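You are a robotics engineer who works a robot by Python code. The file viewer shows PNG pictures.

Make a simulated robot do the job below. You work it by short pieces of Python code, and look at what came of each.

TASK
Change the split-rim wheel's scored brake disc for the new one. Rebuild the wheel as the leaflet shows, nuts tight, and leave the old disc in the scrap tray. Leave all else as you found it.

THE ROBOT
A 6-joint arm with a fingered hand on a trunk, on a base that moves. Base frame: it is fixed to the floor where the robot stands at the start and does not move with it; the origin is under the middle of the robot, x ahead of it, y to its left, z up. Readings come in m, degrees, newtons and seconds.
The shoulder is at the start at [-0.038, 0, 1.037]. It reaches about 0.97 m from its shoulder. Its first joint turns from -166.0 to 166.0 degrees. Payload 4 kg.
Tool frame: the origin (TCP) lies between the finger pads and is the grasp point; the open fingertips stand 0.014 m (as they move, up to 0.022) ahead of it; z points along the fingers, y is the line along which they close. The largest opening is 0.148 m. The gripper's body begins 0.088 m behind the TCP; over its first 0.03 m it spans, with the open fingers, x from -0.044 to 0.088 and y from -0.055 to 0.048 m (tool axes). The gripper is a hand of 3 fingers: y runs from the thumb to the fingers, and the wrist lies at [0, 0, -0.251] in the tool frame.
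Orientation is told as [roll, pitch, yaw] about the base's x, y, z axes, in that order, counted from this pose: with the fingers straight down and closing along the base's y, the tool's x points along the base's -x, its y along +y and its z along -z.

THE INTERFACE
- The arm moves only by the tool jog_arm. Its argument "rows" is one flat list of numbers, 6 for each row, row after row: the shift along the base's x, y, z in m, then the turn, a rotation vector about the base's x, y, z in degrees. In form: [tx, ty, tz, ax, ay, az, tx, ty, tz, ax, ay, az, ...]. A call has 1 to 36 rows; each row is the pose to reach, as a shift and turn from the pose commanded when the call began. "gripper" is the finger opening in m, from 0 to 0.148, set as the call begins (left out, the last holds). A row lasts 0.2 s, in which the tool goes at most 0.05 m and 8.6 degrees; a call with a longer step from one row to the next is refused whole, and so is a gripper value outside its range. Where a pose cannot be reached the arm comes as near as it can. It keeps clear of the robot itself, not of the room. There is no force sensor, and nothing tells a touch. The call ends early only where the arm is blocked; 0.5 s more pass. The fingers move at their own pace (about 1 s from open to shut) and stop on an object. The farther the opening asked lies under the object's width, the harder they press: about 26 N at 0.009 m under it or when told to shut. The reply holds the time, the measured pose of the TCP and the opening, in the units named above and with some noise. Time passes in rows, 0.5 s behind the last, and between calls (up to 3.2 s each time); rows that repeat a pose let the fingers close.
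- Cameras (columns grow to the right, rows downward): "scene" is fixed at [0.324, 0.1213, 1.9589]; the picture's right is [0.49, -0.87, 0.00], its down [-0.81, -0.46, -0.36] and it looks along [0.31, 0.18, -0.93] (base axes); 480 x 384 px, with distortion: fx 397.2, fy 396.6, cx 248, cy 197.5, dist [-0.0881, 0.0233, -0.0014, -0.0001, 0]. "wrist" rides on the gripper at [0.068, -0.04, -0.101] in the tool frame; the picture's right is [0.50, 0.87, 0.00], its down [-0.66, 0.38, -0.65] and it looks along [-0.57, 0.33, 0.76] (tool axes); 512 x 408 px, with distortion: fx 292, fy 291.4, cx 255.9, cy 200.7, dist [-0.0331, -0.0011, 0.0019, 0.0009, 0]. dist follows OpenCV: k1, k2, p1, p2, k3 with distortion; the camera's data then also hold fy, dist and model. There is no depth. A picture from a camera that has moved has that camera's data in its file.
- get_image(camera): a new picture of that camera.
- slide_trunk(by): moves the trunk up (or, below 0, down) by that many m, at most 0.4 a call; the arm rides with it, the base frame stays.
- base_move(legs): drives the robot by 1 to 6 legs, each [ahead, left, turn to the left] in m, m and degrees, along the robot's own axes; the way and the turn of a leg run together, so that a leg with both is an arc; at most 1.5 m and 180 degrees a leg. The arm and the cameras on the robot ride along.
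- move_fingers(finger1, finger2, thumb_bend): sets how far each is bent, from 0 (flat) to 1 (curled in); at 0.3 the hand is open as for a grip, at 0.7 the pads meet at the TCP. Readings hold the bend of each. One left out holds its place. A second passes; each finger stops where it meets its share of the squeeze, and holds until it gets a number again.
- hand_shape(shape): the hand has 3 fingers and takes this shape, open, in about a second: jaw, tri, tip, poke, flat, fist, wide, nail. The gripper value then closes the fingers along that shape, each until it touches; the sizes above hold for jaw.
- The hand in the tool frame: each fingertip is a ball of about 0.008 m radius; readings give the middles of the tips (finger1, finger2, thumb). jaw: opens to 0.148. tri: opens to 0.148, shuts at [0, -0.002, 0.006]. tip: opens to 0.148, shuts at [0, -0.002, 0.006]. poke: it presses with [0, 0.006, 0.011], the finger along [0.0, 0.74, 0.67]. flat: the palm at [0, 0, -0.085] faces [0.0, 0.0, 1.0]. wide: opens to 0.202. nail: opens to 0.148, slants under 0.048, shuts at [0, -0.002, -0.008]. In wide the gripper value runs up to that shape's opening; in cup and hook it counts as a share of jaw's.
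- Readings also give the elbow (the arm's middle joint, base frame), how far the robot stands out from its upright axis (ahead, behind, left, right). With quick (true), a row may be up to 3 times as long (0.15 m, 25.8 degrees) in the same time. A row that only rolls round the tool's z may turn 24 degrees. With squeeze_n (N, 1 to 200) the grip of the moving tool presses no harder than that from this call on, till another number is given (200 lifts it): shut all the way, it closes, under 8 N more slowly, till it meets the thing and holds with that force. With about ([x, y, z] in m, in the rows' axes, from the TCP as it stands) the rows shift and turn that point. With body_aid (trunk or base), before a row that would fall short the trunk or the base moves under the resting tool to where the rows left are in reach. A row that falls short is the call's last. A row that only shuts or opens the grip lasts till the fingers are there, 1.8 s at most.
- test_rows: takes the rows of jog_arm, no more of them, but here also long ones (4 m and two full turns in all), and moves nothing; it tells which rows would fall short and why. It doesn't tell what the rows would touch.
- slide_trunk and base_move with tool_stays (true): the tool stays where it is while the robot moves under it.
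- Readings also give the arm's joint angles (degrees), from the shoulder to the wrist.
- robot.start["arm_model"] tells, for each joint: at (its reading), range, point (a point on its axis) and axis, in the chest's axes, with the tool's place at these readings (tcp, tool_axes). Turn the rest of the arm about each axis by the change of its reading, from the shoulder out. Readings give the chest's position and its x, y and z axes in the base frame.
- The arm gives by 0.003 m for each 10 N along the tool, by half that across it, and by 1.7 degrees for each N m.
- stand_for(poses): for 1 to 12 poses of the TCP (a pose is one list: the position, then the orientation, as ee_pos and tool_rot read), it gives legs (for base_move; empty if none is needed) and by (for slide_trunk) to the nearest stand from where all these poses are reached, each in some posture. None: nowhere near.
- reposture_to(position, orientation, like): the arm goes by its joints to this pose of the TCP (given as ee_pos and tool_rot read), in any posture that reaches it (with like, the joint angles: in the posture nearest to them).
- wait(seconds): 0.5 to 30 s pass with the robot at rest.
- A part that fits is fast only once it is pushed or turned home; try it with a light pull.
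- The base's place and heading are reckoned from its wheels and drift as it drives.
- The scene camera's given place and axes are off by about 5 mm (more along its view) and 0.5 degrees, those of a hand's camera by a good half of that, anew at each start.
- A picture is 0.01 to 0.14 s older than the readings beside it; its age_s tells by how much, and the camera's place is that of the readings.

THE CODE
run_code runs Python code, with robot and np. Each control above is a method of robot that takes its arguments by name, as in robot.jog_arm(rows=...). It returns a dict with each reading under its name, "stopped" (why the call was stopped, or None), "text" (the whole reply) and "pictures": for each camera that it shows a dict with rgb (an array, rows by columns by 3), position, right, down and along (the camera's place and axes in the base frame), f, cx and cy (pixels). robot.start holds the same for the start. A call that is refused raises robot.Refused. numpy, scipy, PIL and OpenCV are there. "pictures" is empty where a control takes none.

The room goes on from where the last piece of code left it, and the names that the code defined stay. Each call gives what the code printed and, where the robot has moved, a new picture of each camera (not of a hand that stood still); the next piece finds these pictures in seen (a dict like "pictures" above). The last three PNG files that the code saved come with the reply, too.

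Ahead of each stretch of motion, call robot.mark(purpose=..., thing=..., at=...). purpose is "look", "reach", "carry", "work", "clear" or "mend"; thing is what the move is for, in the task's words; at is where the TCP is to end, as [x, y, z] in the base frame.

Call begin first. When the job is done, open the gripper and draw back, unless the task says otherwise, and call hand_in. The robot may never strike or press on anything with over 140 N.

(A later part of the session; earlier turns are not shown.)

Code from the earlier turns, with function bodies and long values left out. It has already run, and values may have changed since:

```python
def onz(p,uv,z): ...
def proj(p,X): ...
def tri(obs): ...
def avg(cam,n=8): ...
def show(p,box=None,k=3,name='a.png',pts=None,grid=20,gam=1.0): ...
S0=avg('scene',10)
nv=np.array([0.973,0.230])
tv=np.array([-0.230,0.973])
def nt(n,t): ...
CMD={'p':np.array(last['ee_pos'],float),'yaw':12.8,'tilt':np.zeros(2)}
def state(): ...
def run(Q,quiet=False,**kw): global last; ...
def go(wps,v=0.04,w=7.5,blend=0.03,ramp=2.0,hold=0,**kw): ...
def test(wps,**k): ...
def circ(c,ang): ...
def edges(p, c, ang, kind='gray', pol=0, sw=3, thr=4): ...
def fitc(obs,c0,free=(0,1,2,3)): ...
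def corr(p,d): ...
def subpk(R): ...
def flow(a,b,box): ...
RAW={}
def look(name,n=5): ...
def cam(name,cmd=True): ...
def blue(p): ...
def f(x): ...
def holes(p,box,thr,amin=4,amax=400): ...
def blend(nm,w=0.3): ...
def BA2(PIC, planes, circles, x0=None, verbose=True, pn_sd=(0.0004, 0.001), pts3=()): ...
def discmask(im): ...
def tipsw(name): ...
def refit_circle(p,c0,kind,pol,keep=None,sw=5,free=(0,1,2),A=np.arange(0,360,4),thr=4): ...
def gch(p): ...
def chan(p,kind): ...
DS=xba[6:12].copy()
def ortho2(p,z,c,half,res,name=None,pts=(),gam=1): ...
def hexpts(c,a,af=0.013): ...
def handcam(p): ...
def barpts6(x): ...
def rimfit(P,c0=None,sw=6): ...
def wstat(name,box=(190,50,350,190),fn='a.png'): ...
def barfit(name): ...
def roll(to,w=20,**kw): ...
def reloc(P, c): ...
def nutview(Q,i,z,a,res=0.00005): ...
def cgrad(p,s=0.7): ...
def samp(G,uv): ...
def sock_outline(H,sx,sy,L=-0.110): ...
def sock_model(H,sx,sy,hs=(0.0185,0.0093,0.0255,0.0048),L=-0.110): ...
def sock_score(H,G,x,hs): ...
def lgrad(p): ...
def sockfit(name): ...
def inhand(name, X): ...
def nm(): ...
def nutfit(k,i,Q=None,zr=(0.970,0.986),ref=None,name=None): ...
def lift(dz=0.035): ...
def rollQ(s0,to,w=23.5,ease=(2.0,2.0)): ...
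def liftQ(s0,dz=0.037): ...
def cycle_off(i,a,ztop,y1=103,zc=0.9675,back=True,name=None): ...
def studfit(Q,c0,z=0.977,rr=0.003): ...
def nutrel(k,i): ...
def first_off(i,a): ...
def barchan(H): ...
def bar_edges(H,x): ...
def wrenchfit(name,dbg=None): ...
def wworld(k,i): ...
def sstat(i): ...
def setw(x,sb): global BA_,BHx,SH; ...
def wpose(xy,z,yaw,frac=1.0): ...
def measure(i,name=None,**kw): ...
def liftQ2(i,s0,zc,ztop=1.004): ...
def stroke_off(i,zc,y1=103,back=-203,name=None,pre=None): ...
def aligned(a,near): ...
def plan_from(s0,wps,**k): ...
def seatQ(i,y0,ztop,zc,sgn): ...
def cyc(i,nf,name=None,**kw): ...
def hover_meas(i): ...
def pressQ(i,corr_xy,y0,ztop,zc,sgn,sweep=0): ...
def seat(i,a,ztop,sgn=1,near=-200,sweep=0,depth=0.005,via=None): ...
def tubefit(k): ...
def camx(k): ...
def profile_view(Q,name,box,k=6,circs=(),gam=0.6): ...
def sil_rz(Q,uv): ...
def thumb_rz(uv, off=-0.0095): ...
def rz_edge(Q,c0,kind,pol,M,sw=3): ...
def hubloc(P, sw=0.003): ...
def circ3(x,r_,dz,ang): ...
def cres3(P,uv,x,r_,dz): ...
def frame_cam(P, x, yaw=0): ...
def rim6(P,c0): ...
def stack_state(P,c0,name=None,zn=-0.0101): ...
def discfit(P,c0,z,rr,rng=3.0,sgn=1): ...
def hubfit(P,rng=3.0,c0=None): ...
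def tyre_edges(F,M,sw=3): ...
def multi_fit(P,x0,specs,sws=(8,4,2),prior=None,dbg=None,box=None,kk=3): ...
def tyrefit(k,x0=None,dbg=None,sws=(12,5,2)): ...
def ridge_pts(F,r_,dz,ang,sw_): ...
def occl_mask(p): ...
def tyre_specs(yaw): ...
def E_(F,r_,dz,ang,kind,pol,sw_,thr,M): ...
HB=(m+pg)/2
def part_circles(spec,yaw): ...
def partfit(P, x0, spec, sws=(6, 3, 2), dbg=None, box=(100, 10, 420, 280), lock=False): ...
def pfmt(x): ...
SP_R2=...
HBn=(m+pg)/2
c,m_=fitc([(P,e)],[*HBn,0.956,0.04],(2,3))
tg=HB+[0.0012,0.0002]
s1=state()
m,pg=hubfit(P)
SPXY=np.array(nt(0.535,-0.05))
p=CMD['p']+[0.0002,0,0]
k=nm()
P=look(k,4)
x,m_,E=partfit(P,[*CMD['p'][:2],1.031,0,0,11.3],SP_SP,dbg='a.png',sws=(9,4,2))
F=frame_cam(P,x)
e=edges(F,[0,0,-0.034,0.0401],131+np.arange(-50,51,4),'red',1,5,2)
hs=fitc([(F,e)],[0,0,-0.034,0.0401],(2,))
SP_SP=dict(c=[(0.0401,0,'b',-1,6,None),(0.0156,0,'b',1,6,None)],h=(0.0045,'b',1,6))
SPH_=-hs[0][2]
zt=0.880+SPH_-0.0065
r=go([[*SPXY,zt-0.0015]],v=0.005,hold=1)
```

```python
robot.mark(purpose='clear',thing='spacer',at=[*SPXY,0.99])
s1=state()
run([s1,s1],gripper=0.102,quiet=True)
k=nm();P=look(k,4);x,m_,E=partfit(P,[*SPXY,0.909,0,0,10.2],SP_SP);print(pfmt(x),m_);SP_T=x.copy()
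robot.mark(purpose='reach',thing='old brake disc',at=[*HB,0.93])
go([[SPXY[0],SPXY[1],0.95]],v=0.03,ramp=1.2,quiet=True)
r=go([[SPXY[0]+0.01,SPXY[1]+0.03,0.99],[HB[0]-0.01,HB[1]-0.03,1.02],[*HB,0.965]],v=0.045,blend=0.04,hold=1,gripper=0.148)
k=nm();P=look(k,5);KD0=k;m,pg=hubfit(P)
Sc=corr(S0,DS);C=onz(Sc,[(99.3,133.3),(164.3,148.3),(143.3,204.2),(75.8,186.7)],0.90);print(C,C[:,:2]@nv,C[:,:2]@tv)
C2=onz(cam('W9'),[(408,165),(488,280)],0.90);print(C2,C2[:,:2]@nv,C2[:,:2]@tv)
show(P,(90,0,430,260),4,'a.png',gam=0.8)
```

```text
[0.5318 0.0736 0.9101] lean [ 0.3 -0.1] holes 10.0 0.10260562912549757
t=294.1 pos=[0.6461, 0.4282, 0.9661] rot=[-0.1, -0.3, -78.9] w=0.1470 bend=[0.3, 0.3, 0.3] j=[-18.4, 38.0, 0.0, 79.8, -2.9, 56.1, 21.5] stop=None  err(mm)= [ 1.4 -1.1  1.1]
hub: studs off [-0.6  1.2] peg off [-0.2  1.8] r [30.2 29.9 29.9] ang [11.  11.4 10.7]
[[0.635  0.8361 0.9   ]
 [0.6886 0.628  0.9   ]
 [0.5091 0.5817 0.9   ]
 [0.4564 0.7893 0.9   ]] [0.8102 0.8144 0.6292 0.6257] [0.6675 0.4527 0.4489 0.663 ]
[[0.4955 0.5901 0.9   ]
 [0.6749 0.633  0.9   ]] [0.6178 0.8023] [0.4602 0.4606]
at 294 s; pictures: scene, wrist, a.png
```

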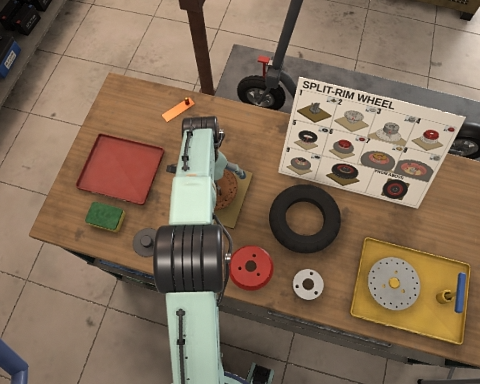

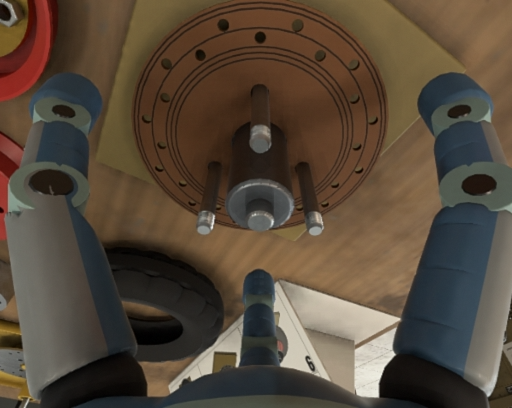

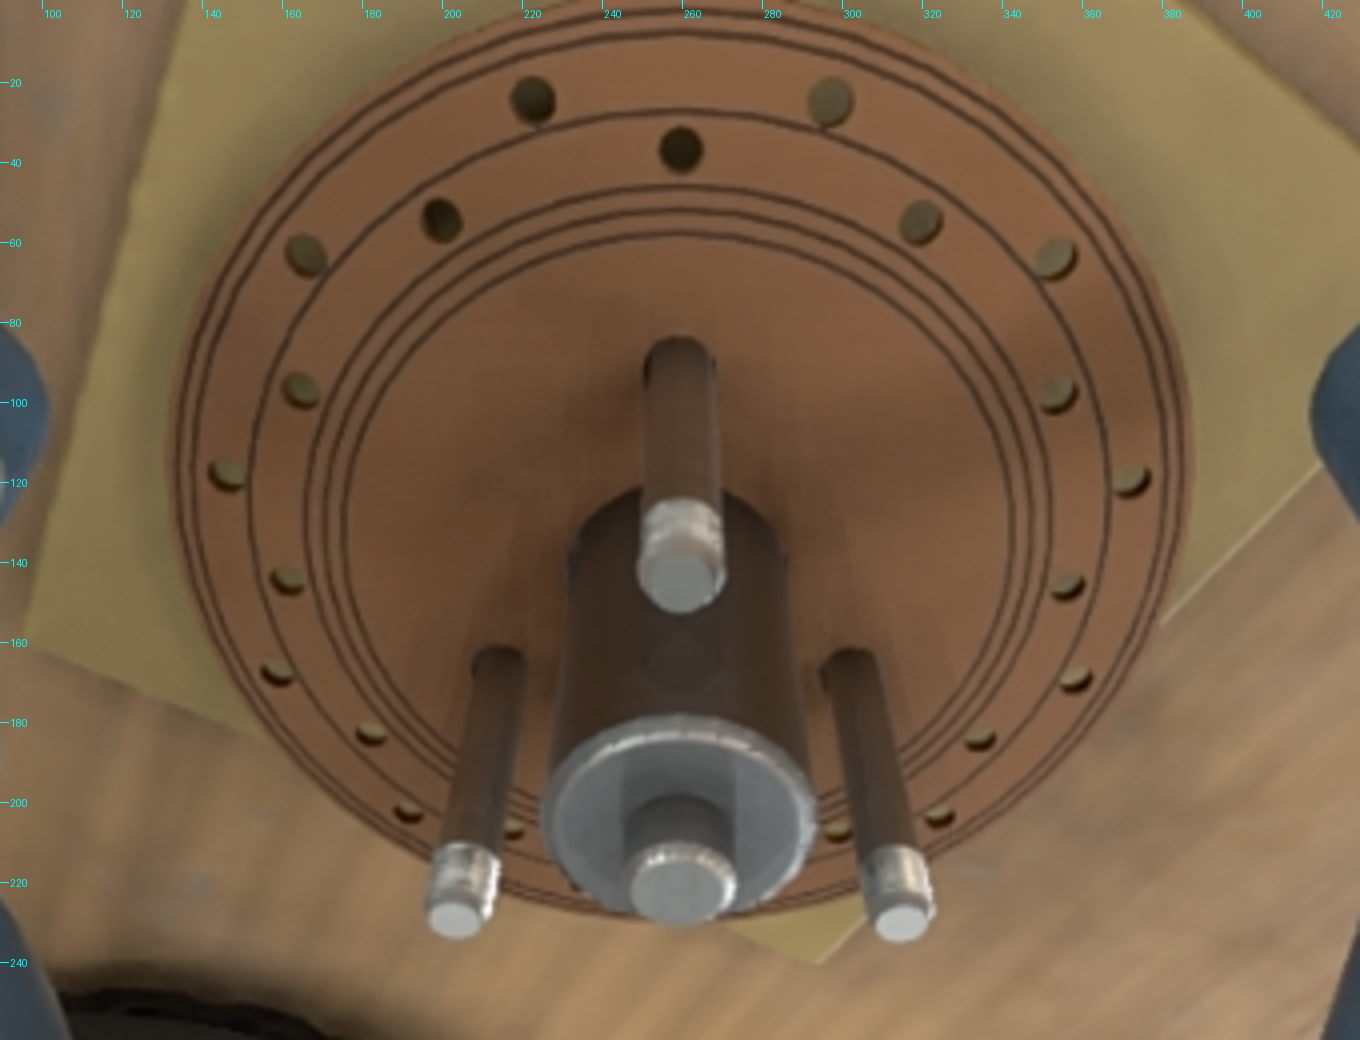

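```python
HBn=(m+pg)/2
def rg(p): im=p['rgb'].astype(float);return im[...,0]-im[...,1]
_ch2=chan
def chan(p,kind): return rg(p) if kind=='rg' else _ch2(p,kind)
e=edges(P,[*HBn,0.925,0.07],np.r_[np.arange(20,110,3),np.arange(150,250,3)],'g',1,4,3);print(fitc([(P,e)],[*HBn,0.925,0.07],(2,3)),fitc([(P,e)],[*HBn,0.925,0.07],(0,1,2)))
for n_,t_ in((0.712,0.538),(0.708,0.535)):
  for tilt in(0,2,3):
    xy=np.array(nt(n_,t_));u=(xy-[0.134,0.125]);u/=np.linalg.norm(u);tl=tilt*np.array([u[1],-u[0]])
    print(n_,t_,tilt,test([[*xy,0.97,-32,*tl],[*xy,0.897,-32,*tl]])[:110].replace('\n',' '))
c,_=fitc([(P,e)],[*HBn,0.925,0.07],(0,1,2))
r=go([[c[0],c[1],c[2]-0.002+0.0058]],v=0.012,hold=1)
k=nm();P=look(k,3);KD1=k
e=edges(P,[*c[:3],0.07],np.r_[np.arange(95,170,3),np.arange(215,285,3),np.arange(-25,45,3)],'rg',-1,6,3);c2,m_=fitc([(P,e)],c,(0,1,2));print(c2,m_,tipsw(k)-c2[:3])
show(P,None,2,'a.png',gam=0.8,pts=e)
```

```text
(array([0.644 , 0.4299, 0.926 , 0.0691]), 0.25115816585337647) (array([0.6447, 0.429 , 0.9241, 0.07  ]), 0.17075953646283729)
0.712 0.538 0 every row is in reach fingertips at the last pose, as now bent (base frame): [[0.531, 0.76, 0.891], [0.651, 0.
0.712 0.538 2 every row is in reach fingertips at the last pose, as now bent (base frame): [[0.531, 0.76, 0.892], [0.651, 0.
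0.712 0.538 3 every row is in reach fingertips at the last pose, as now bent (base frame): [[0.531, 0.76, 0.892], [0.651, 0.
0.708 0.535 0 every row is in reach fingertips at the last pose, as now bent (base frame): [[0.528, 0.756, 0.891], [0.648, 0
0.708 0.535 2 every row is in reach fingertips at the last pose, as now bent (base frame): [[0.528, 0.756, 0.892], [0.648, 0
0.708 0.535 3 every row is in reach fingertips at the last pose, as now bent (base frame): [[0.528, 0.756, 0.892], [0.648, 0
t=295.4 pos=[0.6465, 0.4299, 0.9285] rot=[-0.1, -0.3, -78.9] w=0.1470 bend=[0.3, 0.3, 0.3] j=[-18.3, 41.1, 0.0, 81.0, -2.9, 51.8, 21.6] stop=None  err(mm)= [1.8 0.9 0.6]
[0.6454 0.4275 0.9205 0.07  ] 0.8650787793006252 [[ 0.0252  0.0784  0.0015]
 [ 0.0528 -0.0604  0.002 ]
 [-0.0809 -0.0143  0.0014]]
at 295 s; pictures: scene, wrist, a.png
```

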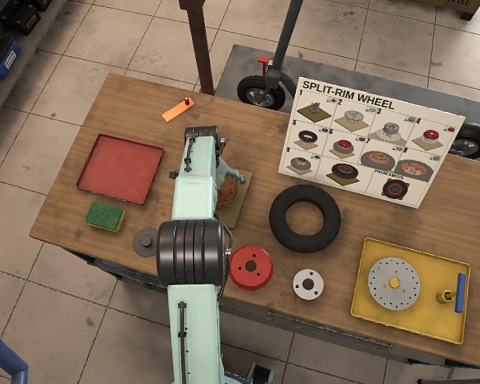

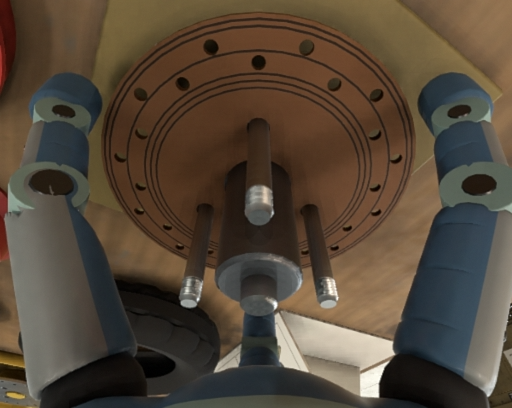

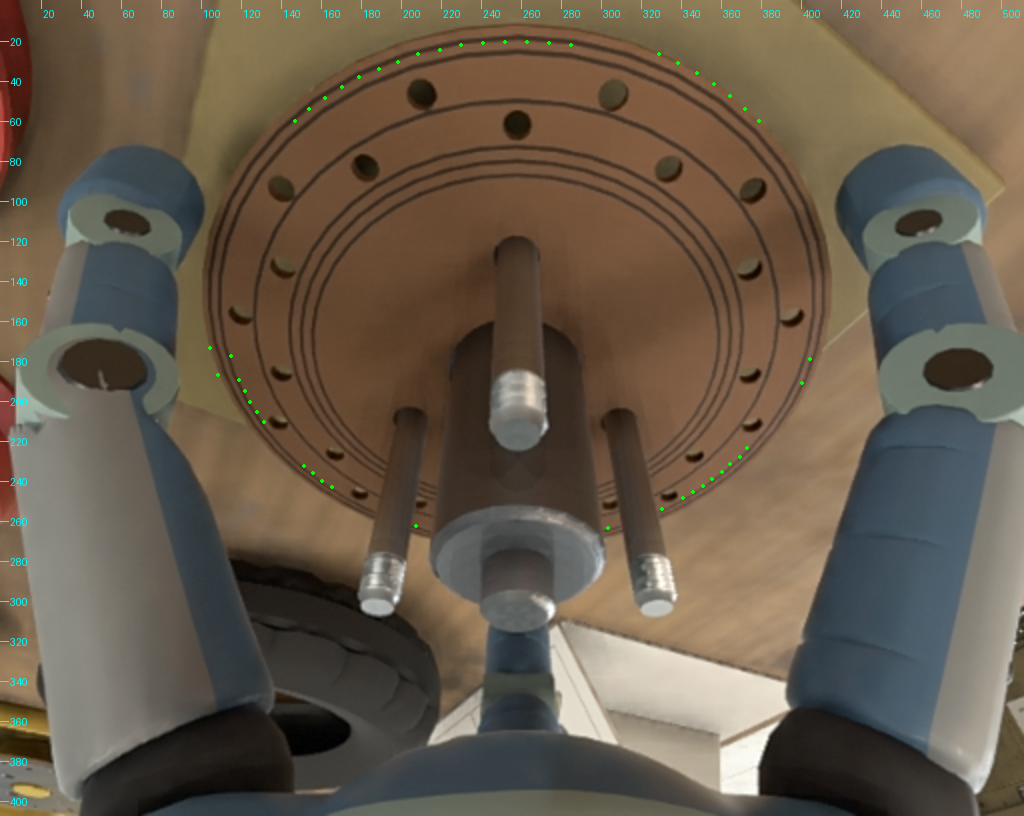

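```python
c2,m_=fitc([(P,np.array([(257,11.8),(100.7,138),(414.7,138),(145,55),(372,54),(147,233),(368,232)]))],c,(0,1,2));print(c2,m_,tipsw(k)-c2[:3])
s1=state();s1[2]+=np.clip((c2[2]-0.0025+0.006)-s1[2],-0.002,0.002)
r=run([s1,s1,s1],gripper=0.124);print(r['fingertips'])
k=nm();P=look(k,3);KD2=k;DI_W=state().copy()
SCXY=np.array(nt(0.716,0.544))
robot.mark(purpose='carry',thing='old brake disc',at=[*SCXY,0.897])
p=CMD['p']+[0.0008,0,0]
r=go([[p[0],p[1],1.012]],v=0.009);print(r['fingertips'])
k=nm();P=look(k,3);KD3=k;print(flow(RAW[KD2],RAW[k],(190,15,330,100)),flow(RAW[KD2],RAW[k],(110,130,160,200)),flow(RAW[KD2],RAW[k],(355,130,405,200)))
```

```text
[0.6433 0.4287 0.9238 0.07  ] 0.7305769156425903 [[ 0.0274  0.0772 -0.0019]
 [ 0.0549 -0.0616 -0.0014]
 [-0.0788 -0.0155 -0.002 ]]
t=296.6 pos=[0.6446, 0.4293, 0.929] rot=[-0.2, -0.3, -78.6] w=0.1360 bend=[0.34, 0.34, 0.33] j=[-18.2, 40.9, 0.0, 81.1, -2.9, 51.8, 21.3] stop=None  err(mm)= [-0.1  0.3  1.7]
[[0.0643, 0.0373, 0.0054], [-0.0637, 0.0366, 0.0073], [0.0005, -0.0752, 0.0073]]
t=299.1 pos=[0.6454, 0.4284, 1.0124] rot=[-0.1, -0.2, -78.7] w=0.1363 bend=[0.34, 0.34, 0.33] j=[-18.6, 34.5, 0.0, 77.9, -2.7, 61.3, 21.3] stop=None  err(mm)= [-0.1 -0.6  0.4]
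[[0.0639, 0.0358, 0.0072], [-0.0637, 0.0366, 0.0073], [0.0005, -0.0752, 0.0073]]
(np.float32(-0.44), np.float32(-0.72), 0.7) (np.float32(-0.07), np.float32(-1.6), 0.92) (np.float32(-0.76), np.float32(0.28), 0.93)
at 299 s; pictures: scene, wrist
```

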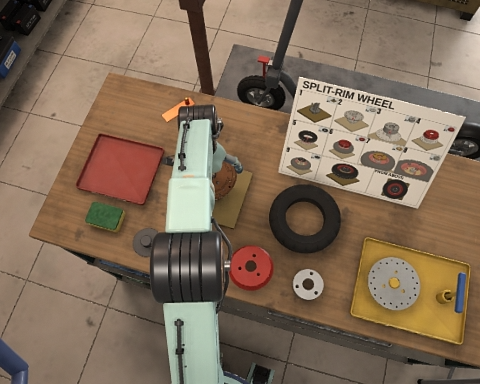

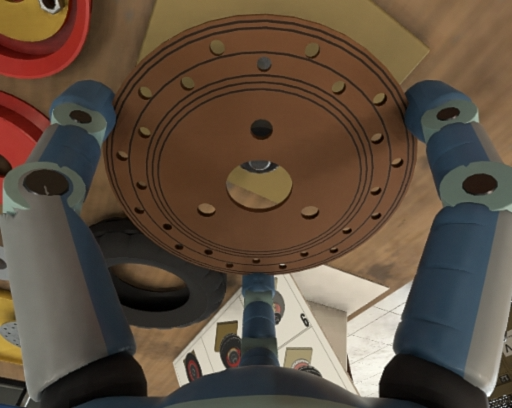

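```python
SCXY=np.array(nt(0.714,0.541));u=(SCXY-[0.134,0.125]);u/=np.linalg.norm(u);tl=1.0*np.array([u[1],-u[0]])
wps=[[0.615,0.52,1.012,-66,0,0],[*SCXY,0.975,-32,*tl],[*SCXY,0.93,-32,*tl]]
print(test(wps+[[*SCXY,0.897]])[:150])
r=go(wps,v=0.04,blend=0.04,ramp=2.5,hold=1)
k=nm();P=look(k,4);KD4=k
show(P,None,2,'a.png',gam=0.8,pts=proj(P,circ([*SCXY,0.89,0.07],np.arange(0,360,6))))
```

```text
every row is in reach
fingertips at the last pose, as now bent (base frame): [[0.535, 0.755, 0.89], [0.644, 0.688, 0.891], [0.531, 0.627, 0.889]]
t=301.5 pos=[0.57, 0.6901, 0.9283] rot=[0.9, -0.6, -32.1] w=0.1363 bend=[0.34, 0.34, 0.33] j=[-40.0, 64.9, 0.0, 34.4, -4.9, 74.5, -4.1] stop=None  err(mm)= [-0.3 -0.5 -1.7]
at 302 s; pictures: scene, wrist, a.png
```

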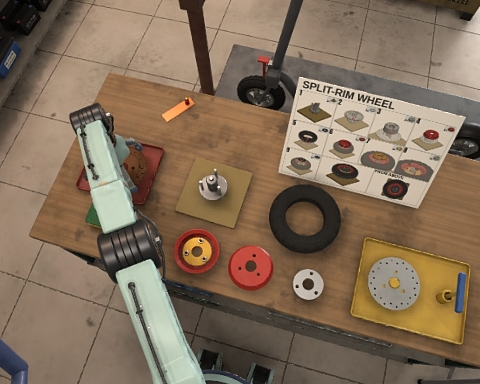

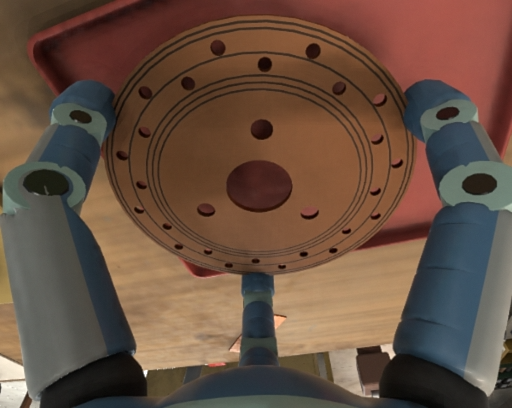

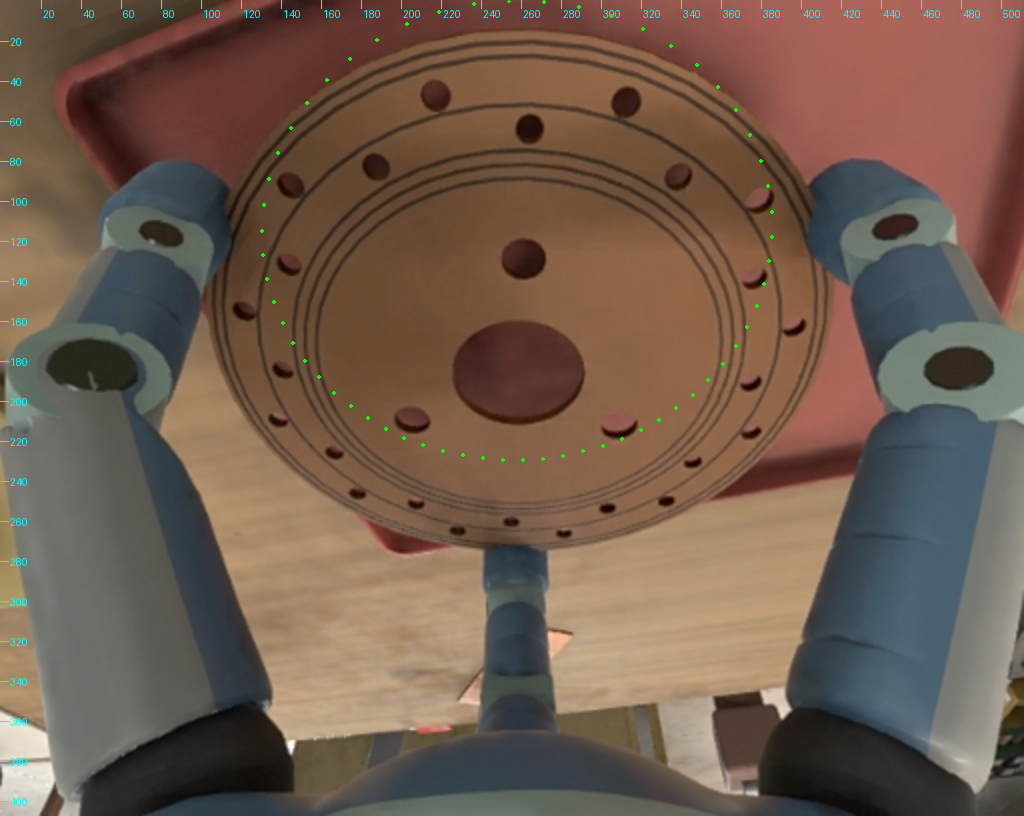

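```python
print('corner near',tri([(P,(30,43)),(Sc,(143.3,204.2)),(cam('W9'),(408,165))]),'far',tri([(P,(196,275)),(Sc,(164.3,148.3)),(cam('W9'),(488,280))]))
for z in(0.895,0.90):
    C=onz(P,[(112,3),(60,27),(35,58),(55,93),(182,262),(360,248),(425,236),(505,140)],z);print(z,np.round(C[:,:2]@nv,3),np.round(C[:,:2]@tv,3))
T=tipsw(k);print(T[:,:2]@nv,T[:,:2]@tv,SCXY@nv,SCXY@tv)
```

```text
corner near (array([0.5107, 0.5894, 0.8865]), [0.0029, 0.002, 0.0044]) far (array([0.692 , 0.6347, 0.8913]), [0.0007, 0.0023, 0.0023])
0.895 [0.63  0.632 0.639 0.655 0.796 0.817 0.817 0.743] [0.502 0.476 0.456 0.454 0.457 0.593 0.64  0.675]
0.9 [0.63  0.632 0.638 0.654 0.79  0.81  0.81  0.739] [0.504 0.479 0.46  0.458 0.461 0.592 0.637 0.671]
[0.6943 0.7844 0.66  ] [0.6115 0.5206 0.4884] 0.7137351059999999 0.5407992890000001
at 302 s; pictures: none, as the robot has not moved
```

```python
r=go([[*SCXY,0.8975]],v=0.01)
robot.mark(purpose='clear',thing='old brake disc',at=[*SCXY,0.97])
s1=state();run([s1],gripper=0.148,quiet=True)
k=nm();P=look(k,3);KD5=k
# new disc: pose from the earlier pictures
SP_D=dict(c=[(0.070,0,'b',-1,6,None),(0.0156,0,'b',1,6,None)],h=(0.0045,'b',1,6))
P12=cam('W12');X=onz(P12,[(261.3,65.5),(304.7,86.7),(264.5,112.5)],0.909);m=X.mean(0);an=np.degrees(np.arctan2(*(X-m)[:,1::-1].T));print(m,an%120,np.linalg.norm(X-m,axis=1))
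x,m_,E=partfit(P12,[*m,0,0,an[0]%120],SP_D,lock=True,dbg='a.png',box=(200,5,360,160));print(pfmt(x),m_);ND=x.copy()
show(P,None,2,'b.png',gam=0.8)
```

```text
t=302.8 pos=[0.57, 0.6898, 0.8983] rot=[0.8, -0.4, -32.0] w=0.1362 bend=[0.34, 0.34, 0.33] j=[-39.9, 67.3, 0.0, 34.7, -4.9, 72.1, -4.0] stop=None  err(mm)= [-0.3 -0.8  0.8]
[ 0.6444 -0.1263  0.909 ] [13.1419 13.09   12.7297] [0.0298 0.03   0.0299]
[ 0.6449 -0.1267  0.9082] lean [0. 0.] holes 13.0 0.10353875858374167
at 304 s; pictures: scene, wrist, a.png, b.png
```

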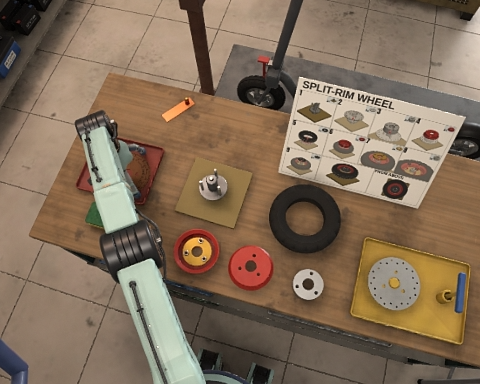

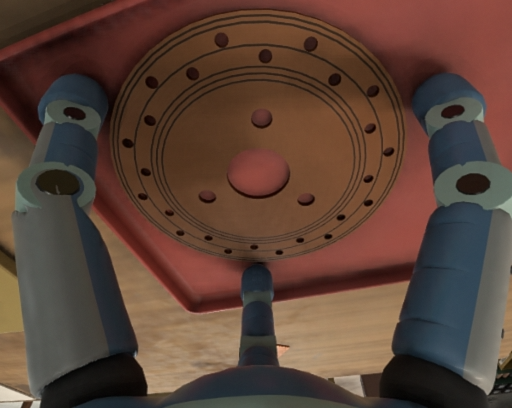

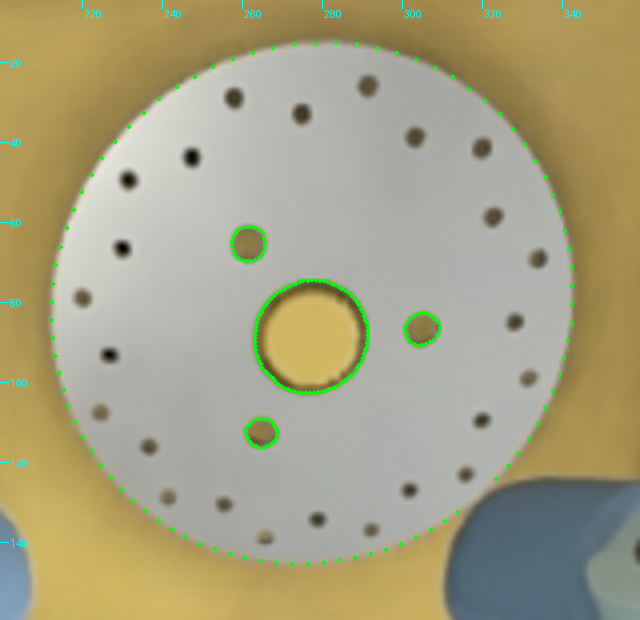

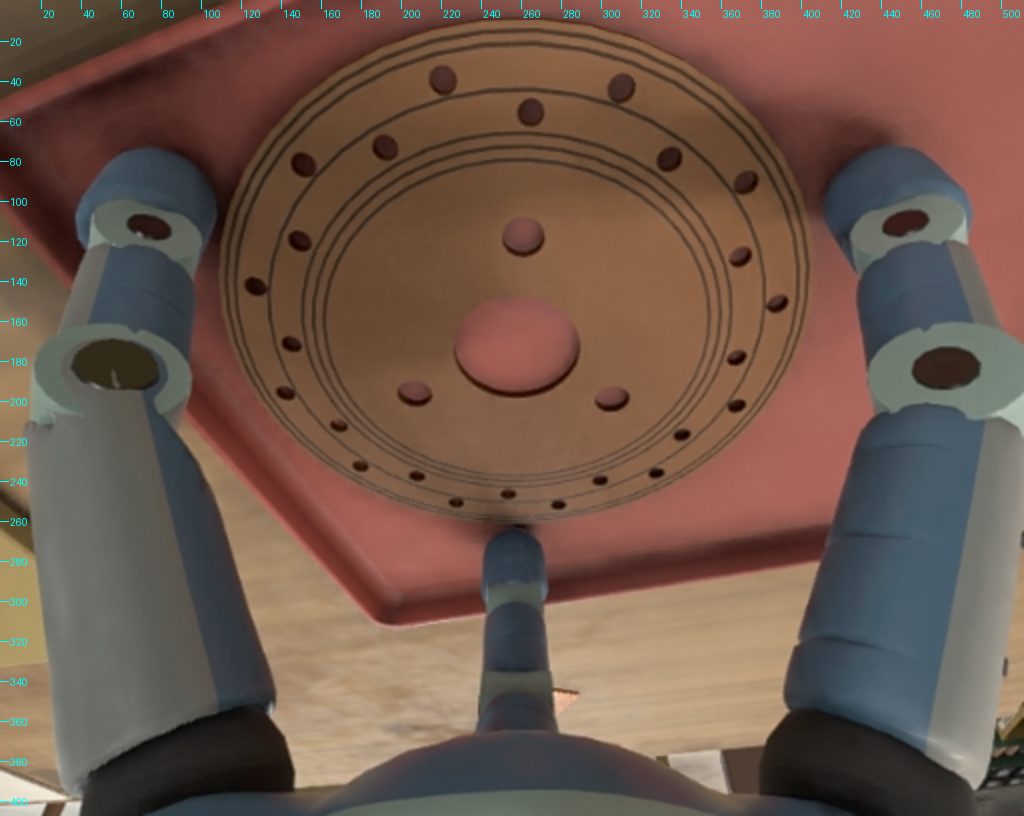

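```python
robot.mark(purpose='reach',thing='new brake disc',at=[ND[0],ND[1],0.912])
r=go([[SCXY[0],SCXY[1],0.97],[0.555,0.48,1.02,-45,0,0],[0.62,-0.02,1.01,-72,0,0],[ND[0],ND[1],0.985,-77,0,0],[ND[0],ND[1],0.94,-77,0,0]],v=0.048,blend=0.05,ramp=2.5,hold=1)
k=nm();P=look(k,4);KN0=k
x,m_,E=partfit(P,ND,SP_D,lock=True,dbg='a.png',box=(90,0,430,280));print(pfmt(x),m_)
```

```text
t=308.6 pos=[0.6473, -0.1276, 0.9377] rot=[0.0, -0.1, -77.1] w=0.1480 bend=[0.3, 0.3, 0.3] j=[39.5, 37.8, 0.0, 87.8, 5.5, 49.2, -42.9] stop=None  err(mm)= [ 2.4 -0.9 -2.3]
[ 0.6424 -0.126   0.9109] lean [0. 0.] holes 13.3 0.1038530286914141
at 309 s; pictures: scene, wrist, a.png
```

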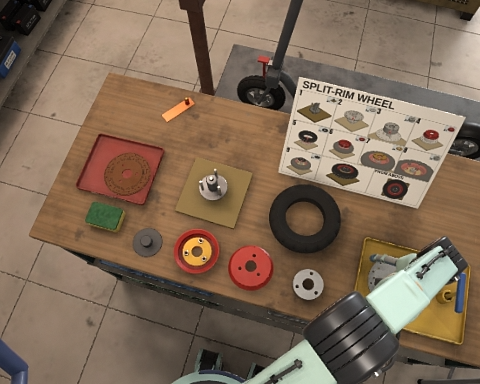

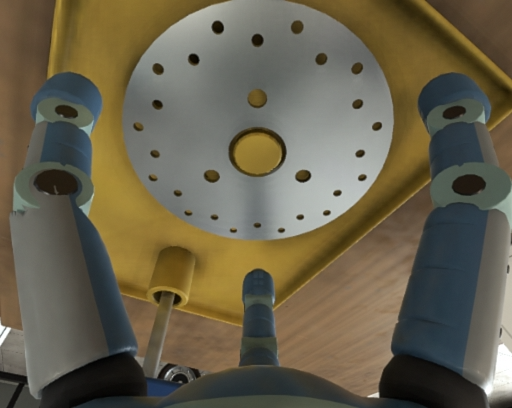

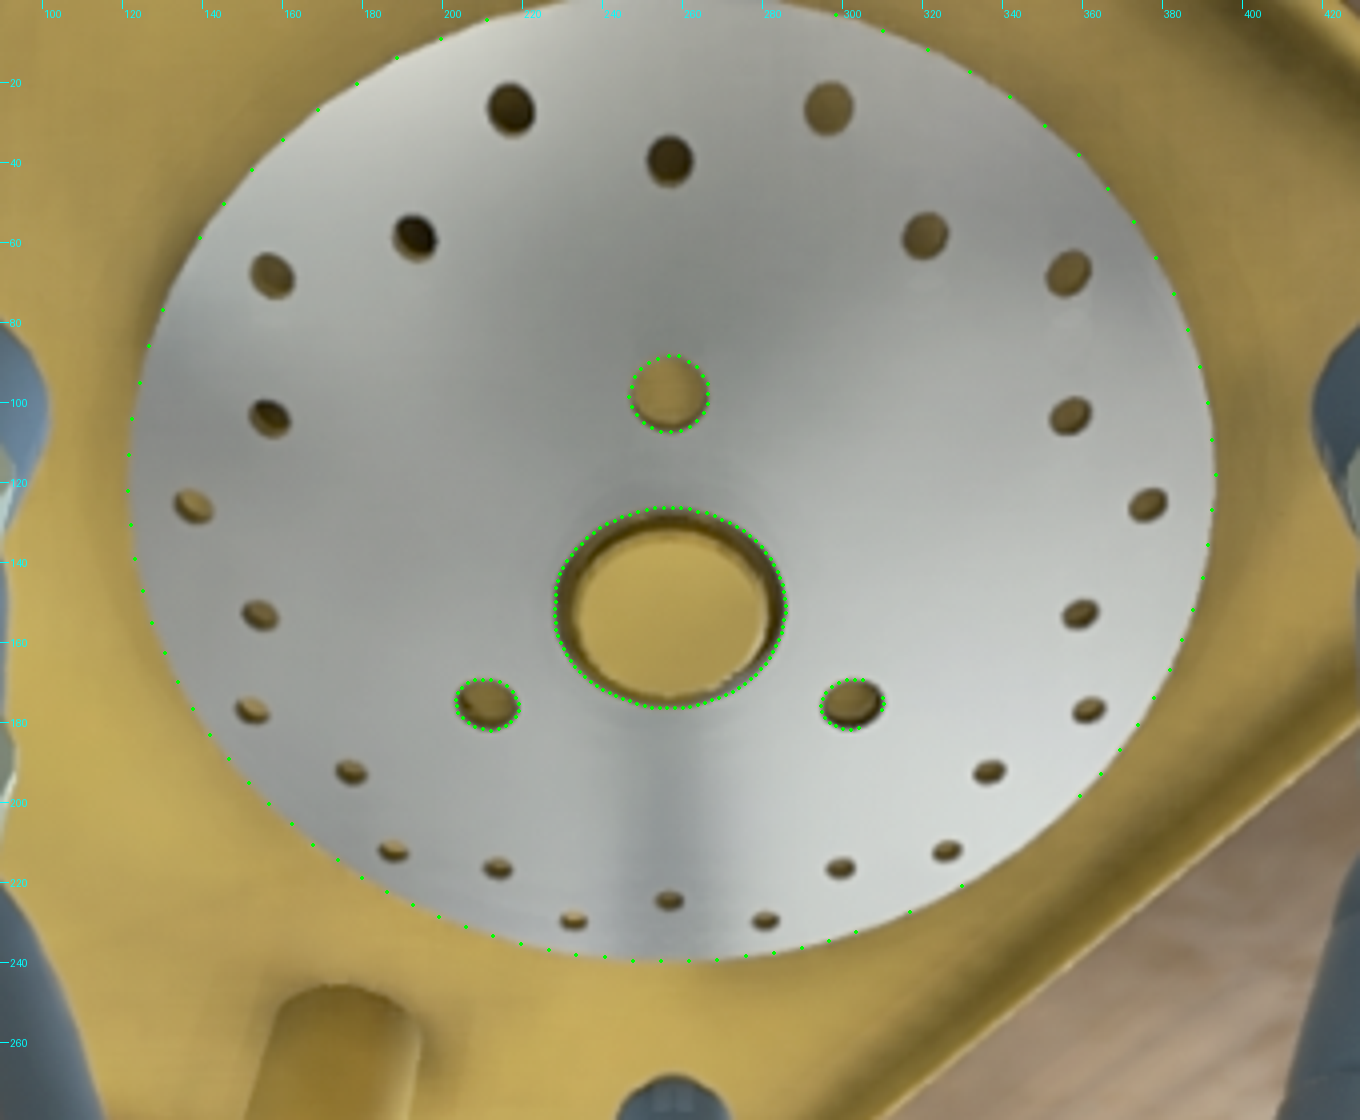

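```python
import inspect
print(state(), CMD)
print(SP_D, SP_SP, SP_R2)
print(ND)
```

```text
[  0.6449  -0.1267   0.94   -77.       0.       0.    ] {'p': array([ 0.6449, -0.1267,  0.94  ]), 'yaw': np.float64(-77.0), 'tilt': array([0., 0.])}
{'c': [(0.07, 0, 'b', -1, 6, None), (0.0156, 0, 'b', 1, 6, None)], 'h': (0.0045, 'b', 1, 6)} {'c': [(0.0401, 0, 'b', -1, 6, None), (0.0156, 0, 'b', 1, 6, None)], 'h': (0.0045, 'b', 1, 6)} {'c': [(0.054, 0, 'red', -1, 8, (70, 290)), (0.0155, 0, 'red', 1, 8, None), (0.0619, -0.0215, 'red', -1, 8, (-60, 61))], 'h': (0.0044, 'red', 1, 8)}
[ 0.6449 -0.1267  0.9082  0.      0.     13.0476]
at 309 s; pictures: none, as the robot has not moved
```

```python
k=nm();P=look(k,5)
x,m,E=partfit(P,[0.6424,-0.126,0.9109,0,0,13.3],SP_D,dbg='a.png',box=(60,0,500,400))
print(pfmt(x),m)
S=avg('scene');show(S,None,2,'b.png')
```

```text
[ 0.6424 -0.1261  0.9109] lean [0.1 0. ] holes 13.3 0.10989884354771526
at 309 s; pictures: a.png, b.png
```

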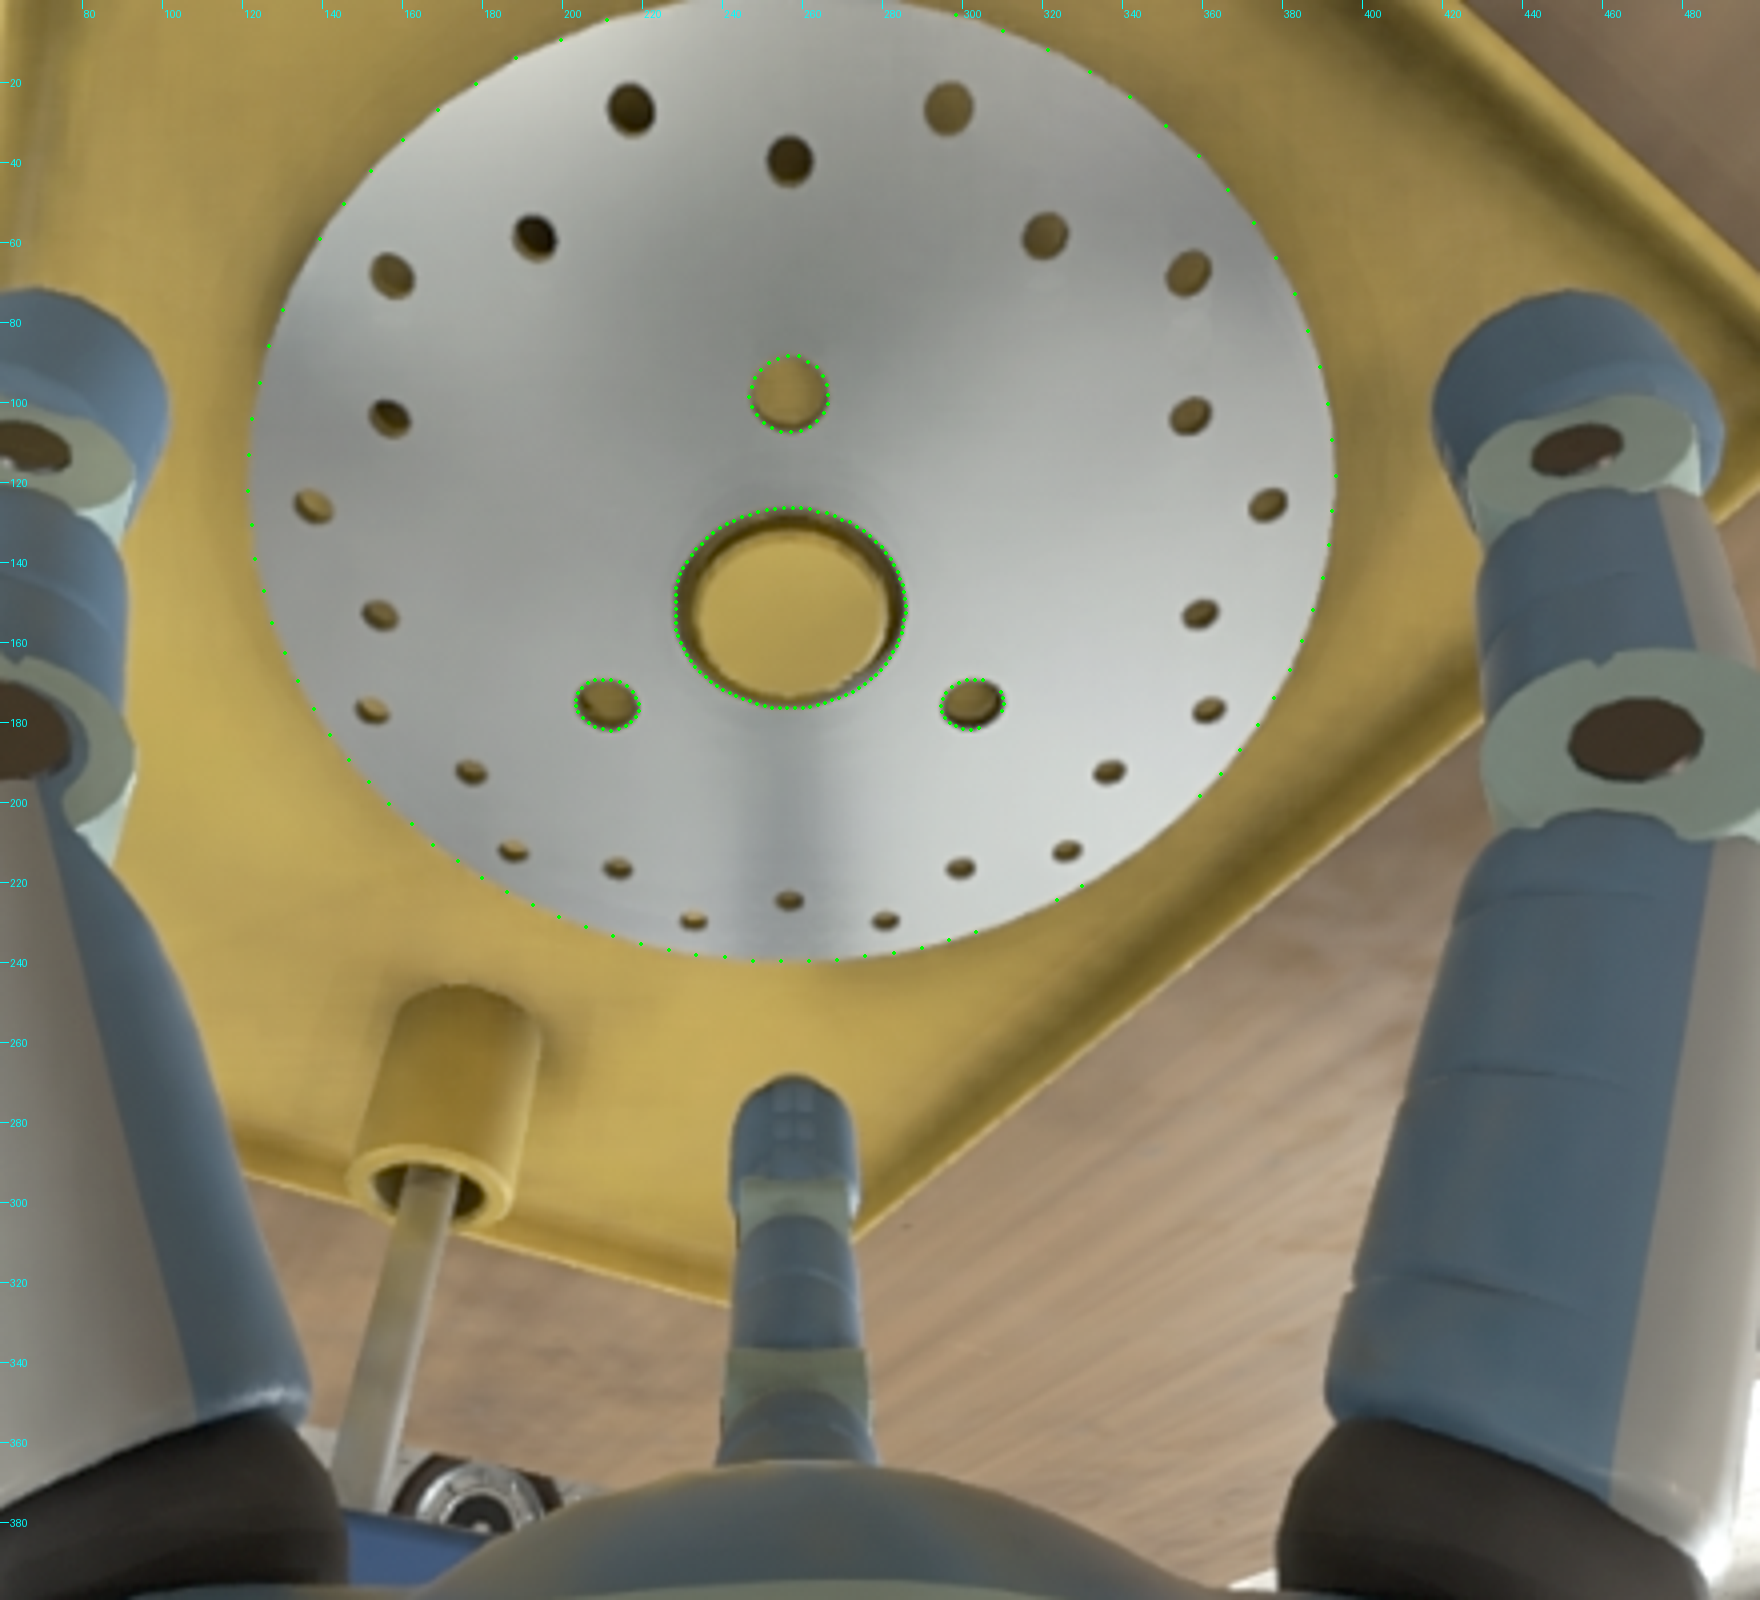

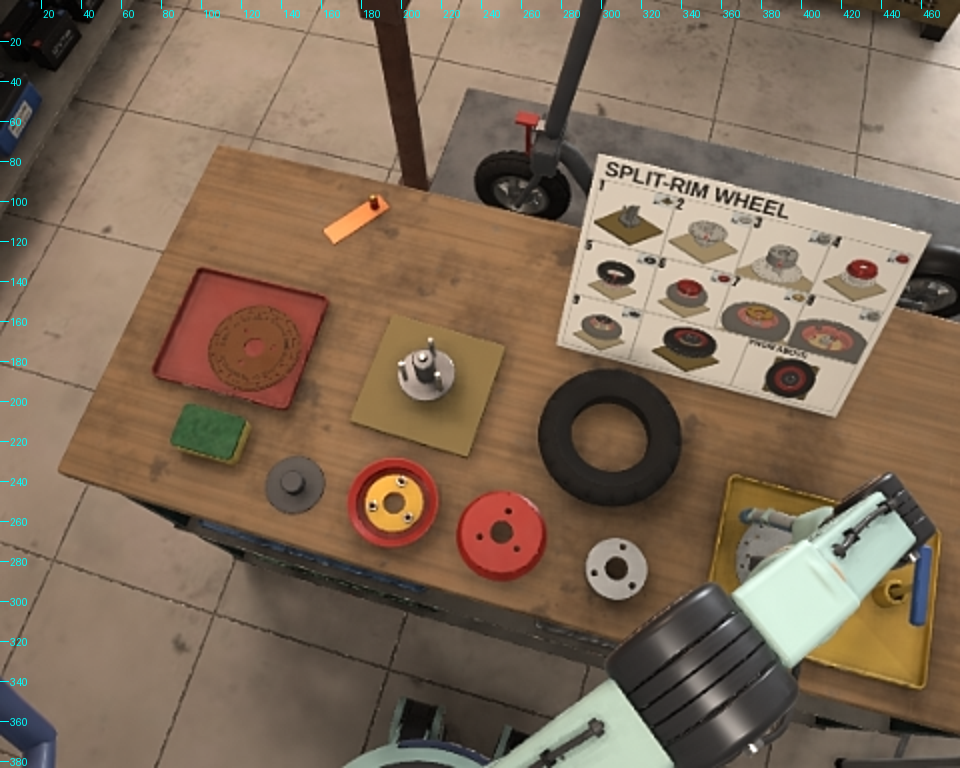

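```python
print(np.round(tipsw(k),4), np.round(np.linalg.norm(tipsw(k)[:,:2]-x[:2],axis=1),4))
robot.mark(purpose="reach",thing="new brake disc",at=[0.6424,-0.126,0.9144])
go([[0.6424,-0.126,0.9144,-77]],v=0.015)
r=go([[0.6424,-0.126,0.9144,-77]],gripper=0.124,hold=2)
k=nm();P=look(k,5)
x,m,E=partfit(P,[0.6424,-0.126,0.9109,0,0,13.3],SP_D,dbg='a.png',box=(60,0,500,300))
print(pfmt(x),m); print(np.round(tipsw(k),4), np.round(np.linalg.norm(tipsw(k)[:,:2]-x[:2],axis=1),4))
```

```text
[[ 0.6695 -0.0486  0.9336]
 [ 0.7015 -0.1859  0.9345]
 [ 0.5651 -0.1456  0.9347]] [0.0821 0.0841 0.0797]
t=309.6 pos=[0.6423, -0.1252, 0.9148] rot=[0.0, -0.1, -77.1] w=0.1480 bend=[0.3, 0.3, 0.3] j=[39.5, 39.6, 0.0, 89.1, 5.8, 46.1, -43.4] stop=None  err(mm)= [-0.1  0.8  0.4]
t=310.9 pos=[0.6423, -0.1252, 0.9153] rot=[-0.1, -0.1, -77.1] w=0.1381 bend=[0.34, 0.33, 0.33] j=[39.5, 39.5, 0.0, 89.1, 5.7, 46.1, -43.2] stop=None  err(mm)= [-0.1  0.8  0.9]
[ 0.6438 -0.1263  0.909 ] lean [0.2 0.1] holes 13.7 0.1907923280422955
[[ 0.6634 -0.0539  0.9071]
 [ 0.693  -0.1822  0.9069]
 [ 0.5709 -0.1422  0.9062]] [0.075  0.0745 0.0746]
at 311 s; pictures: scene, wrist, a.png
```

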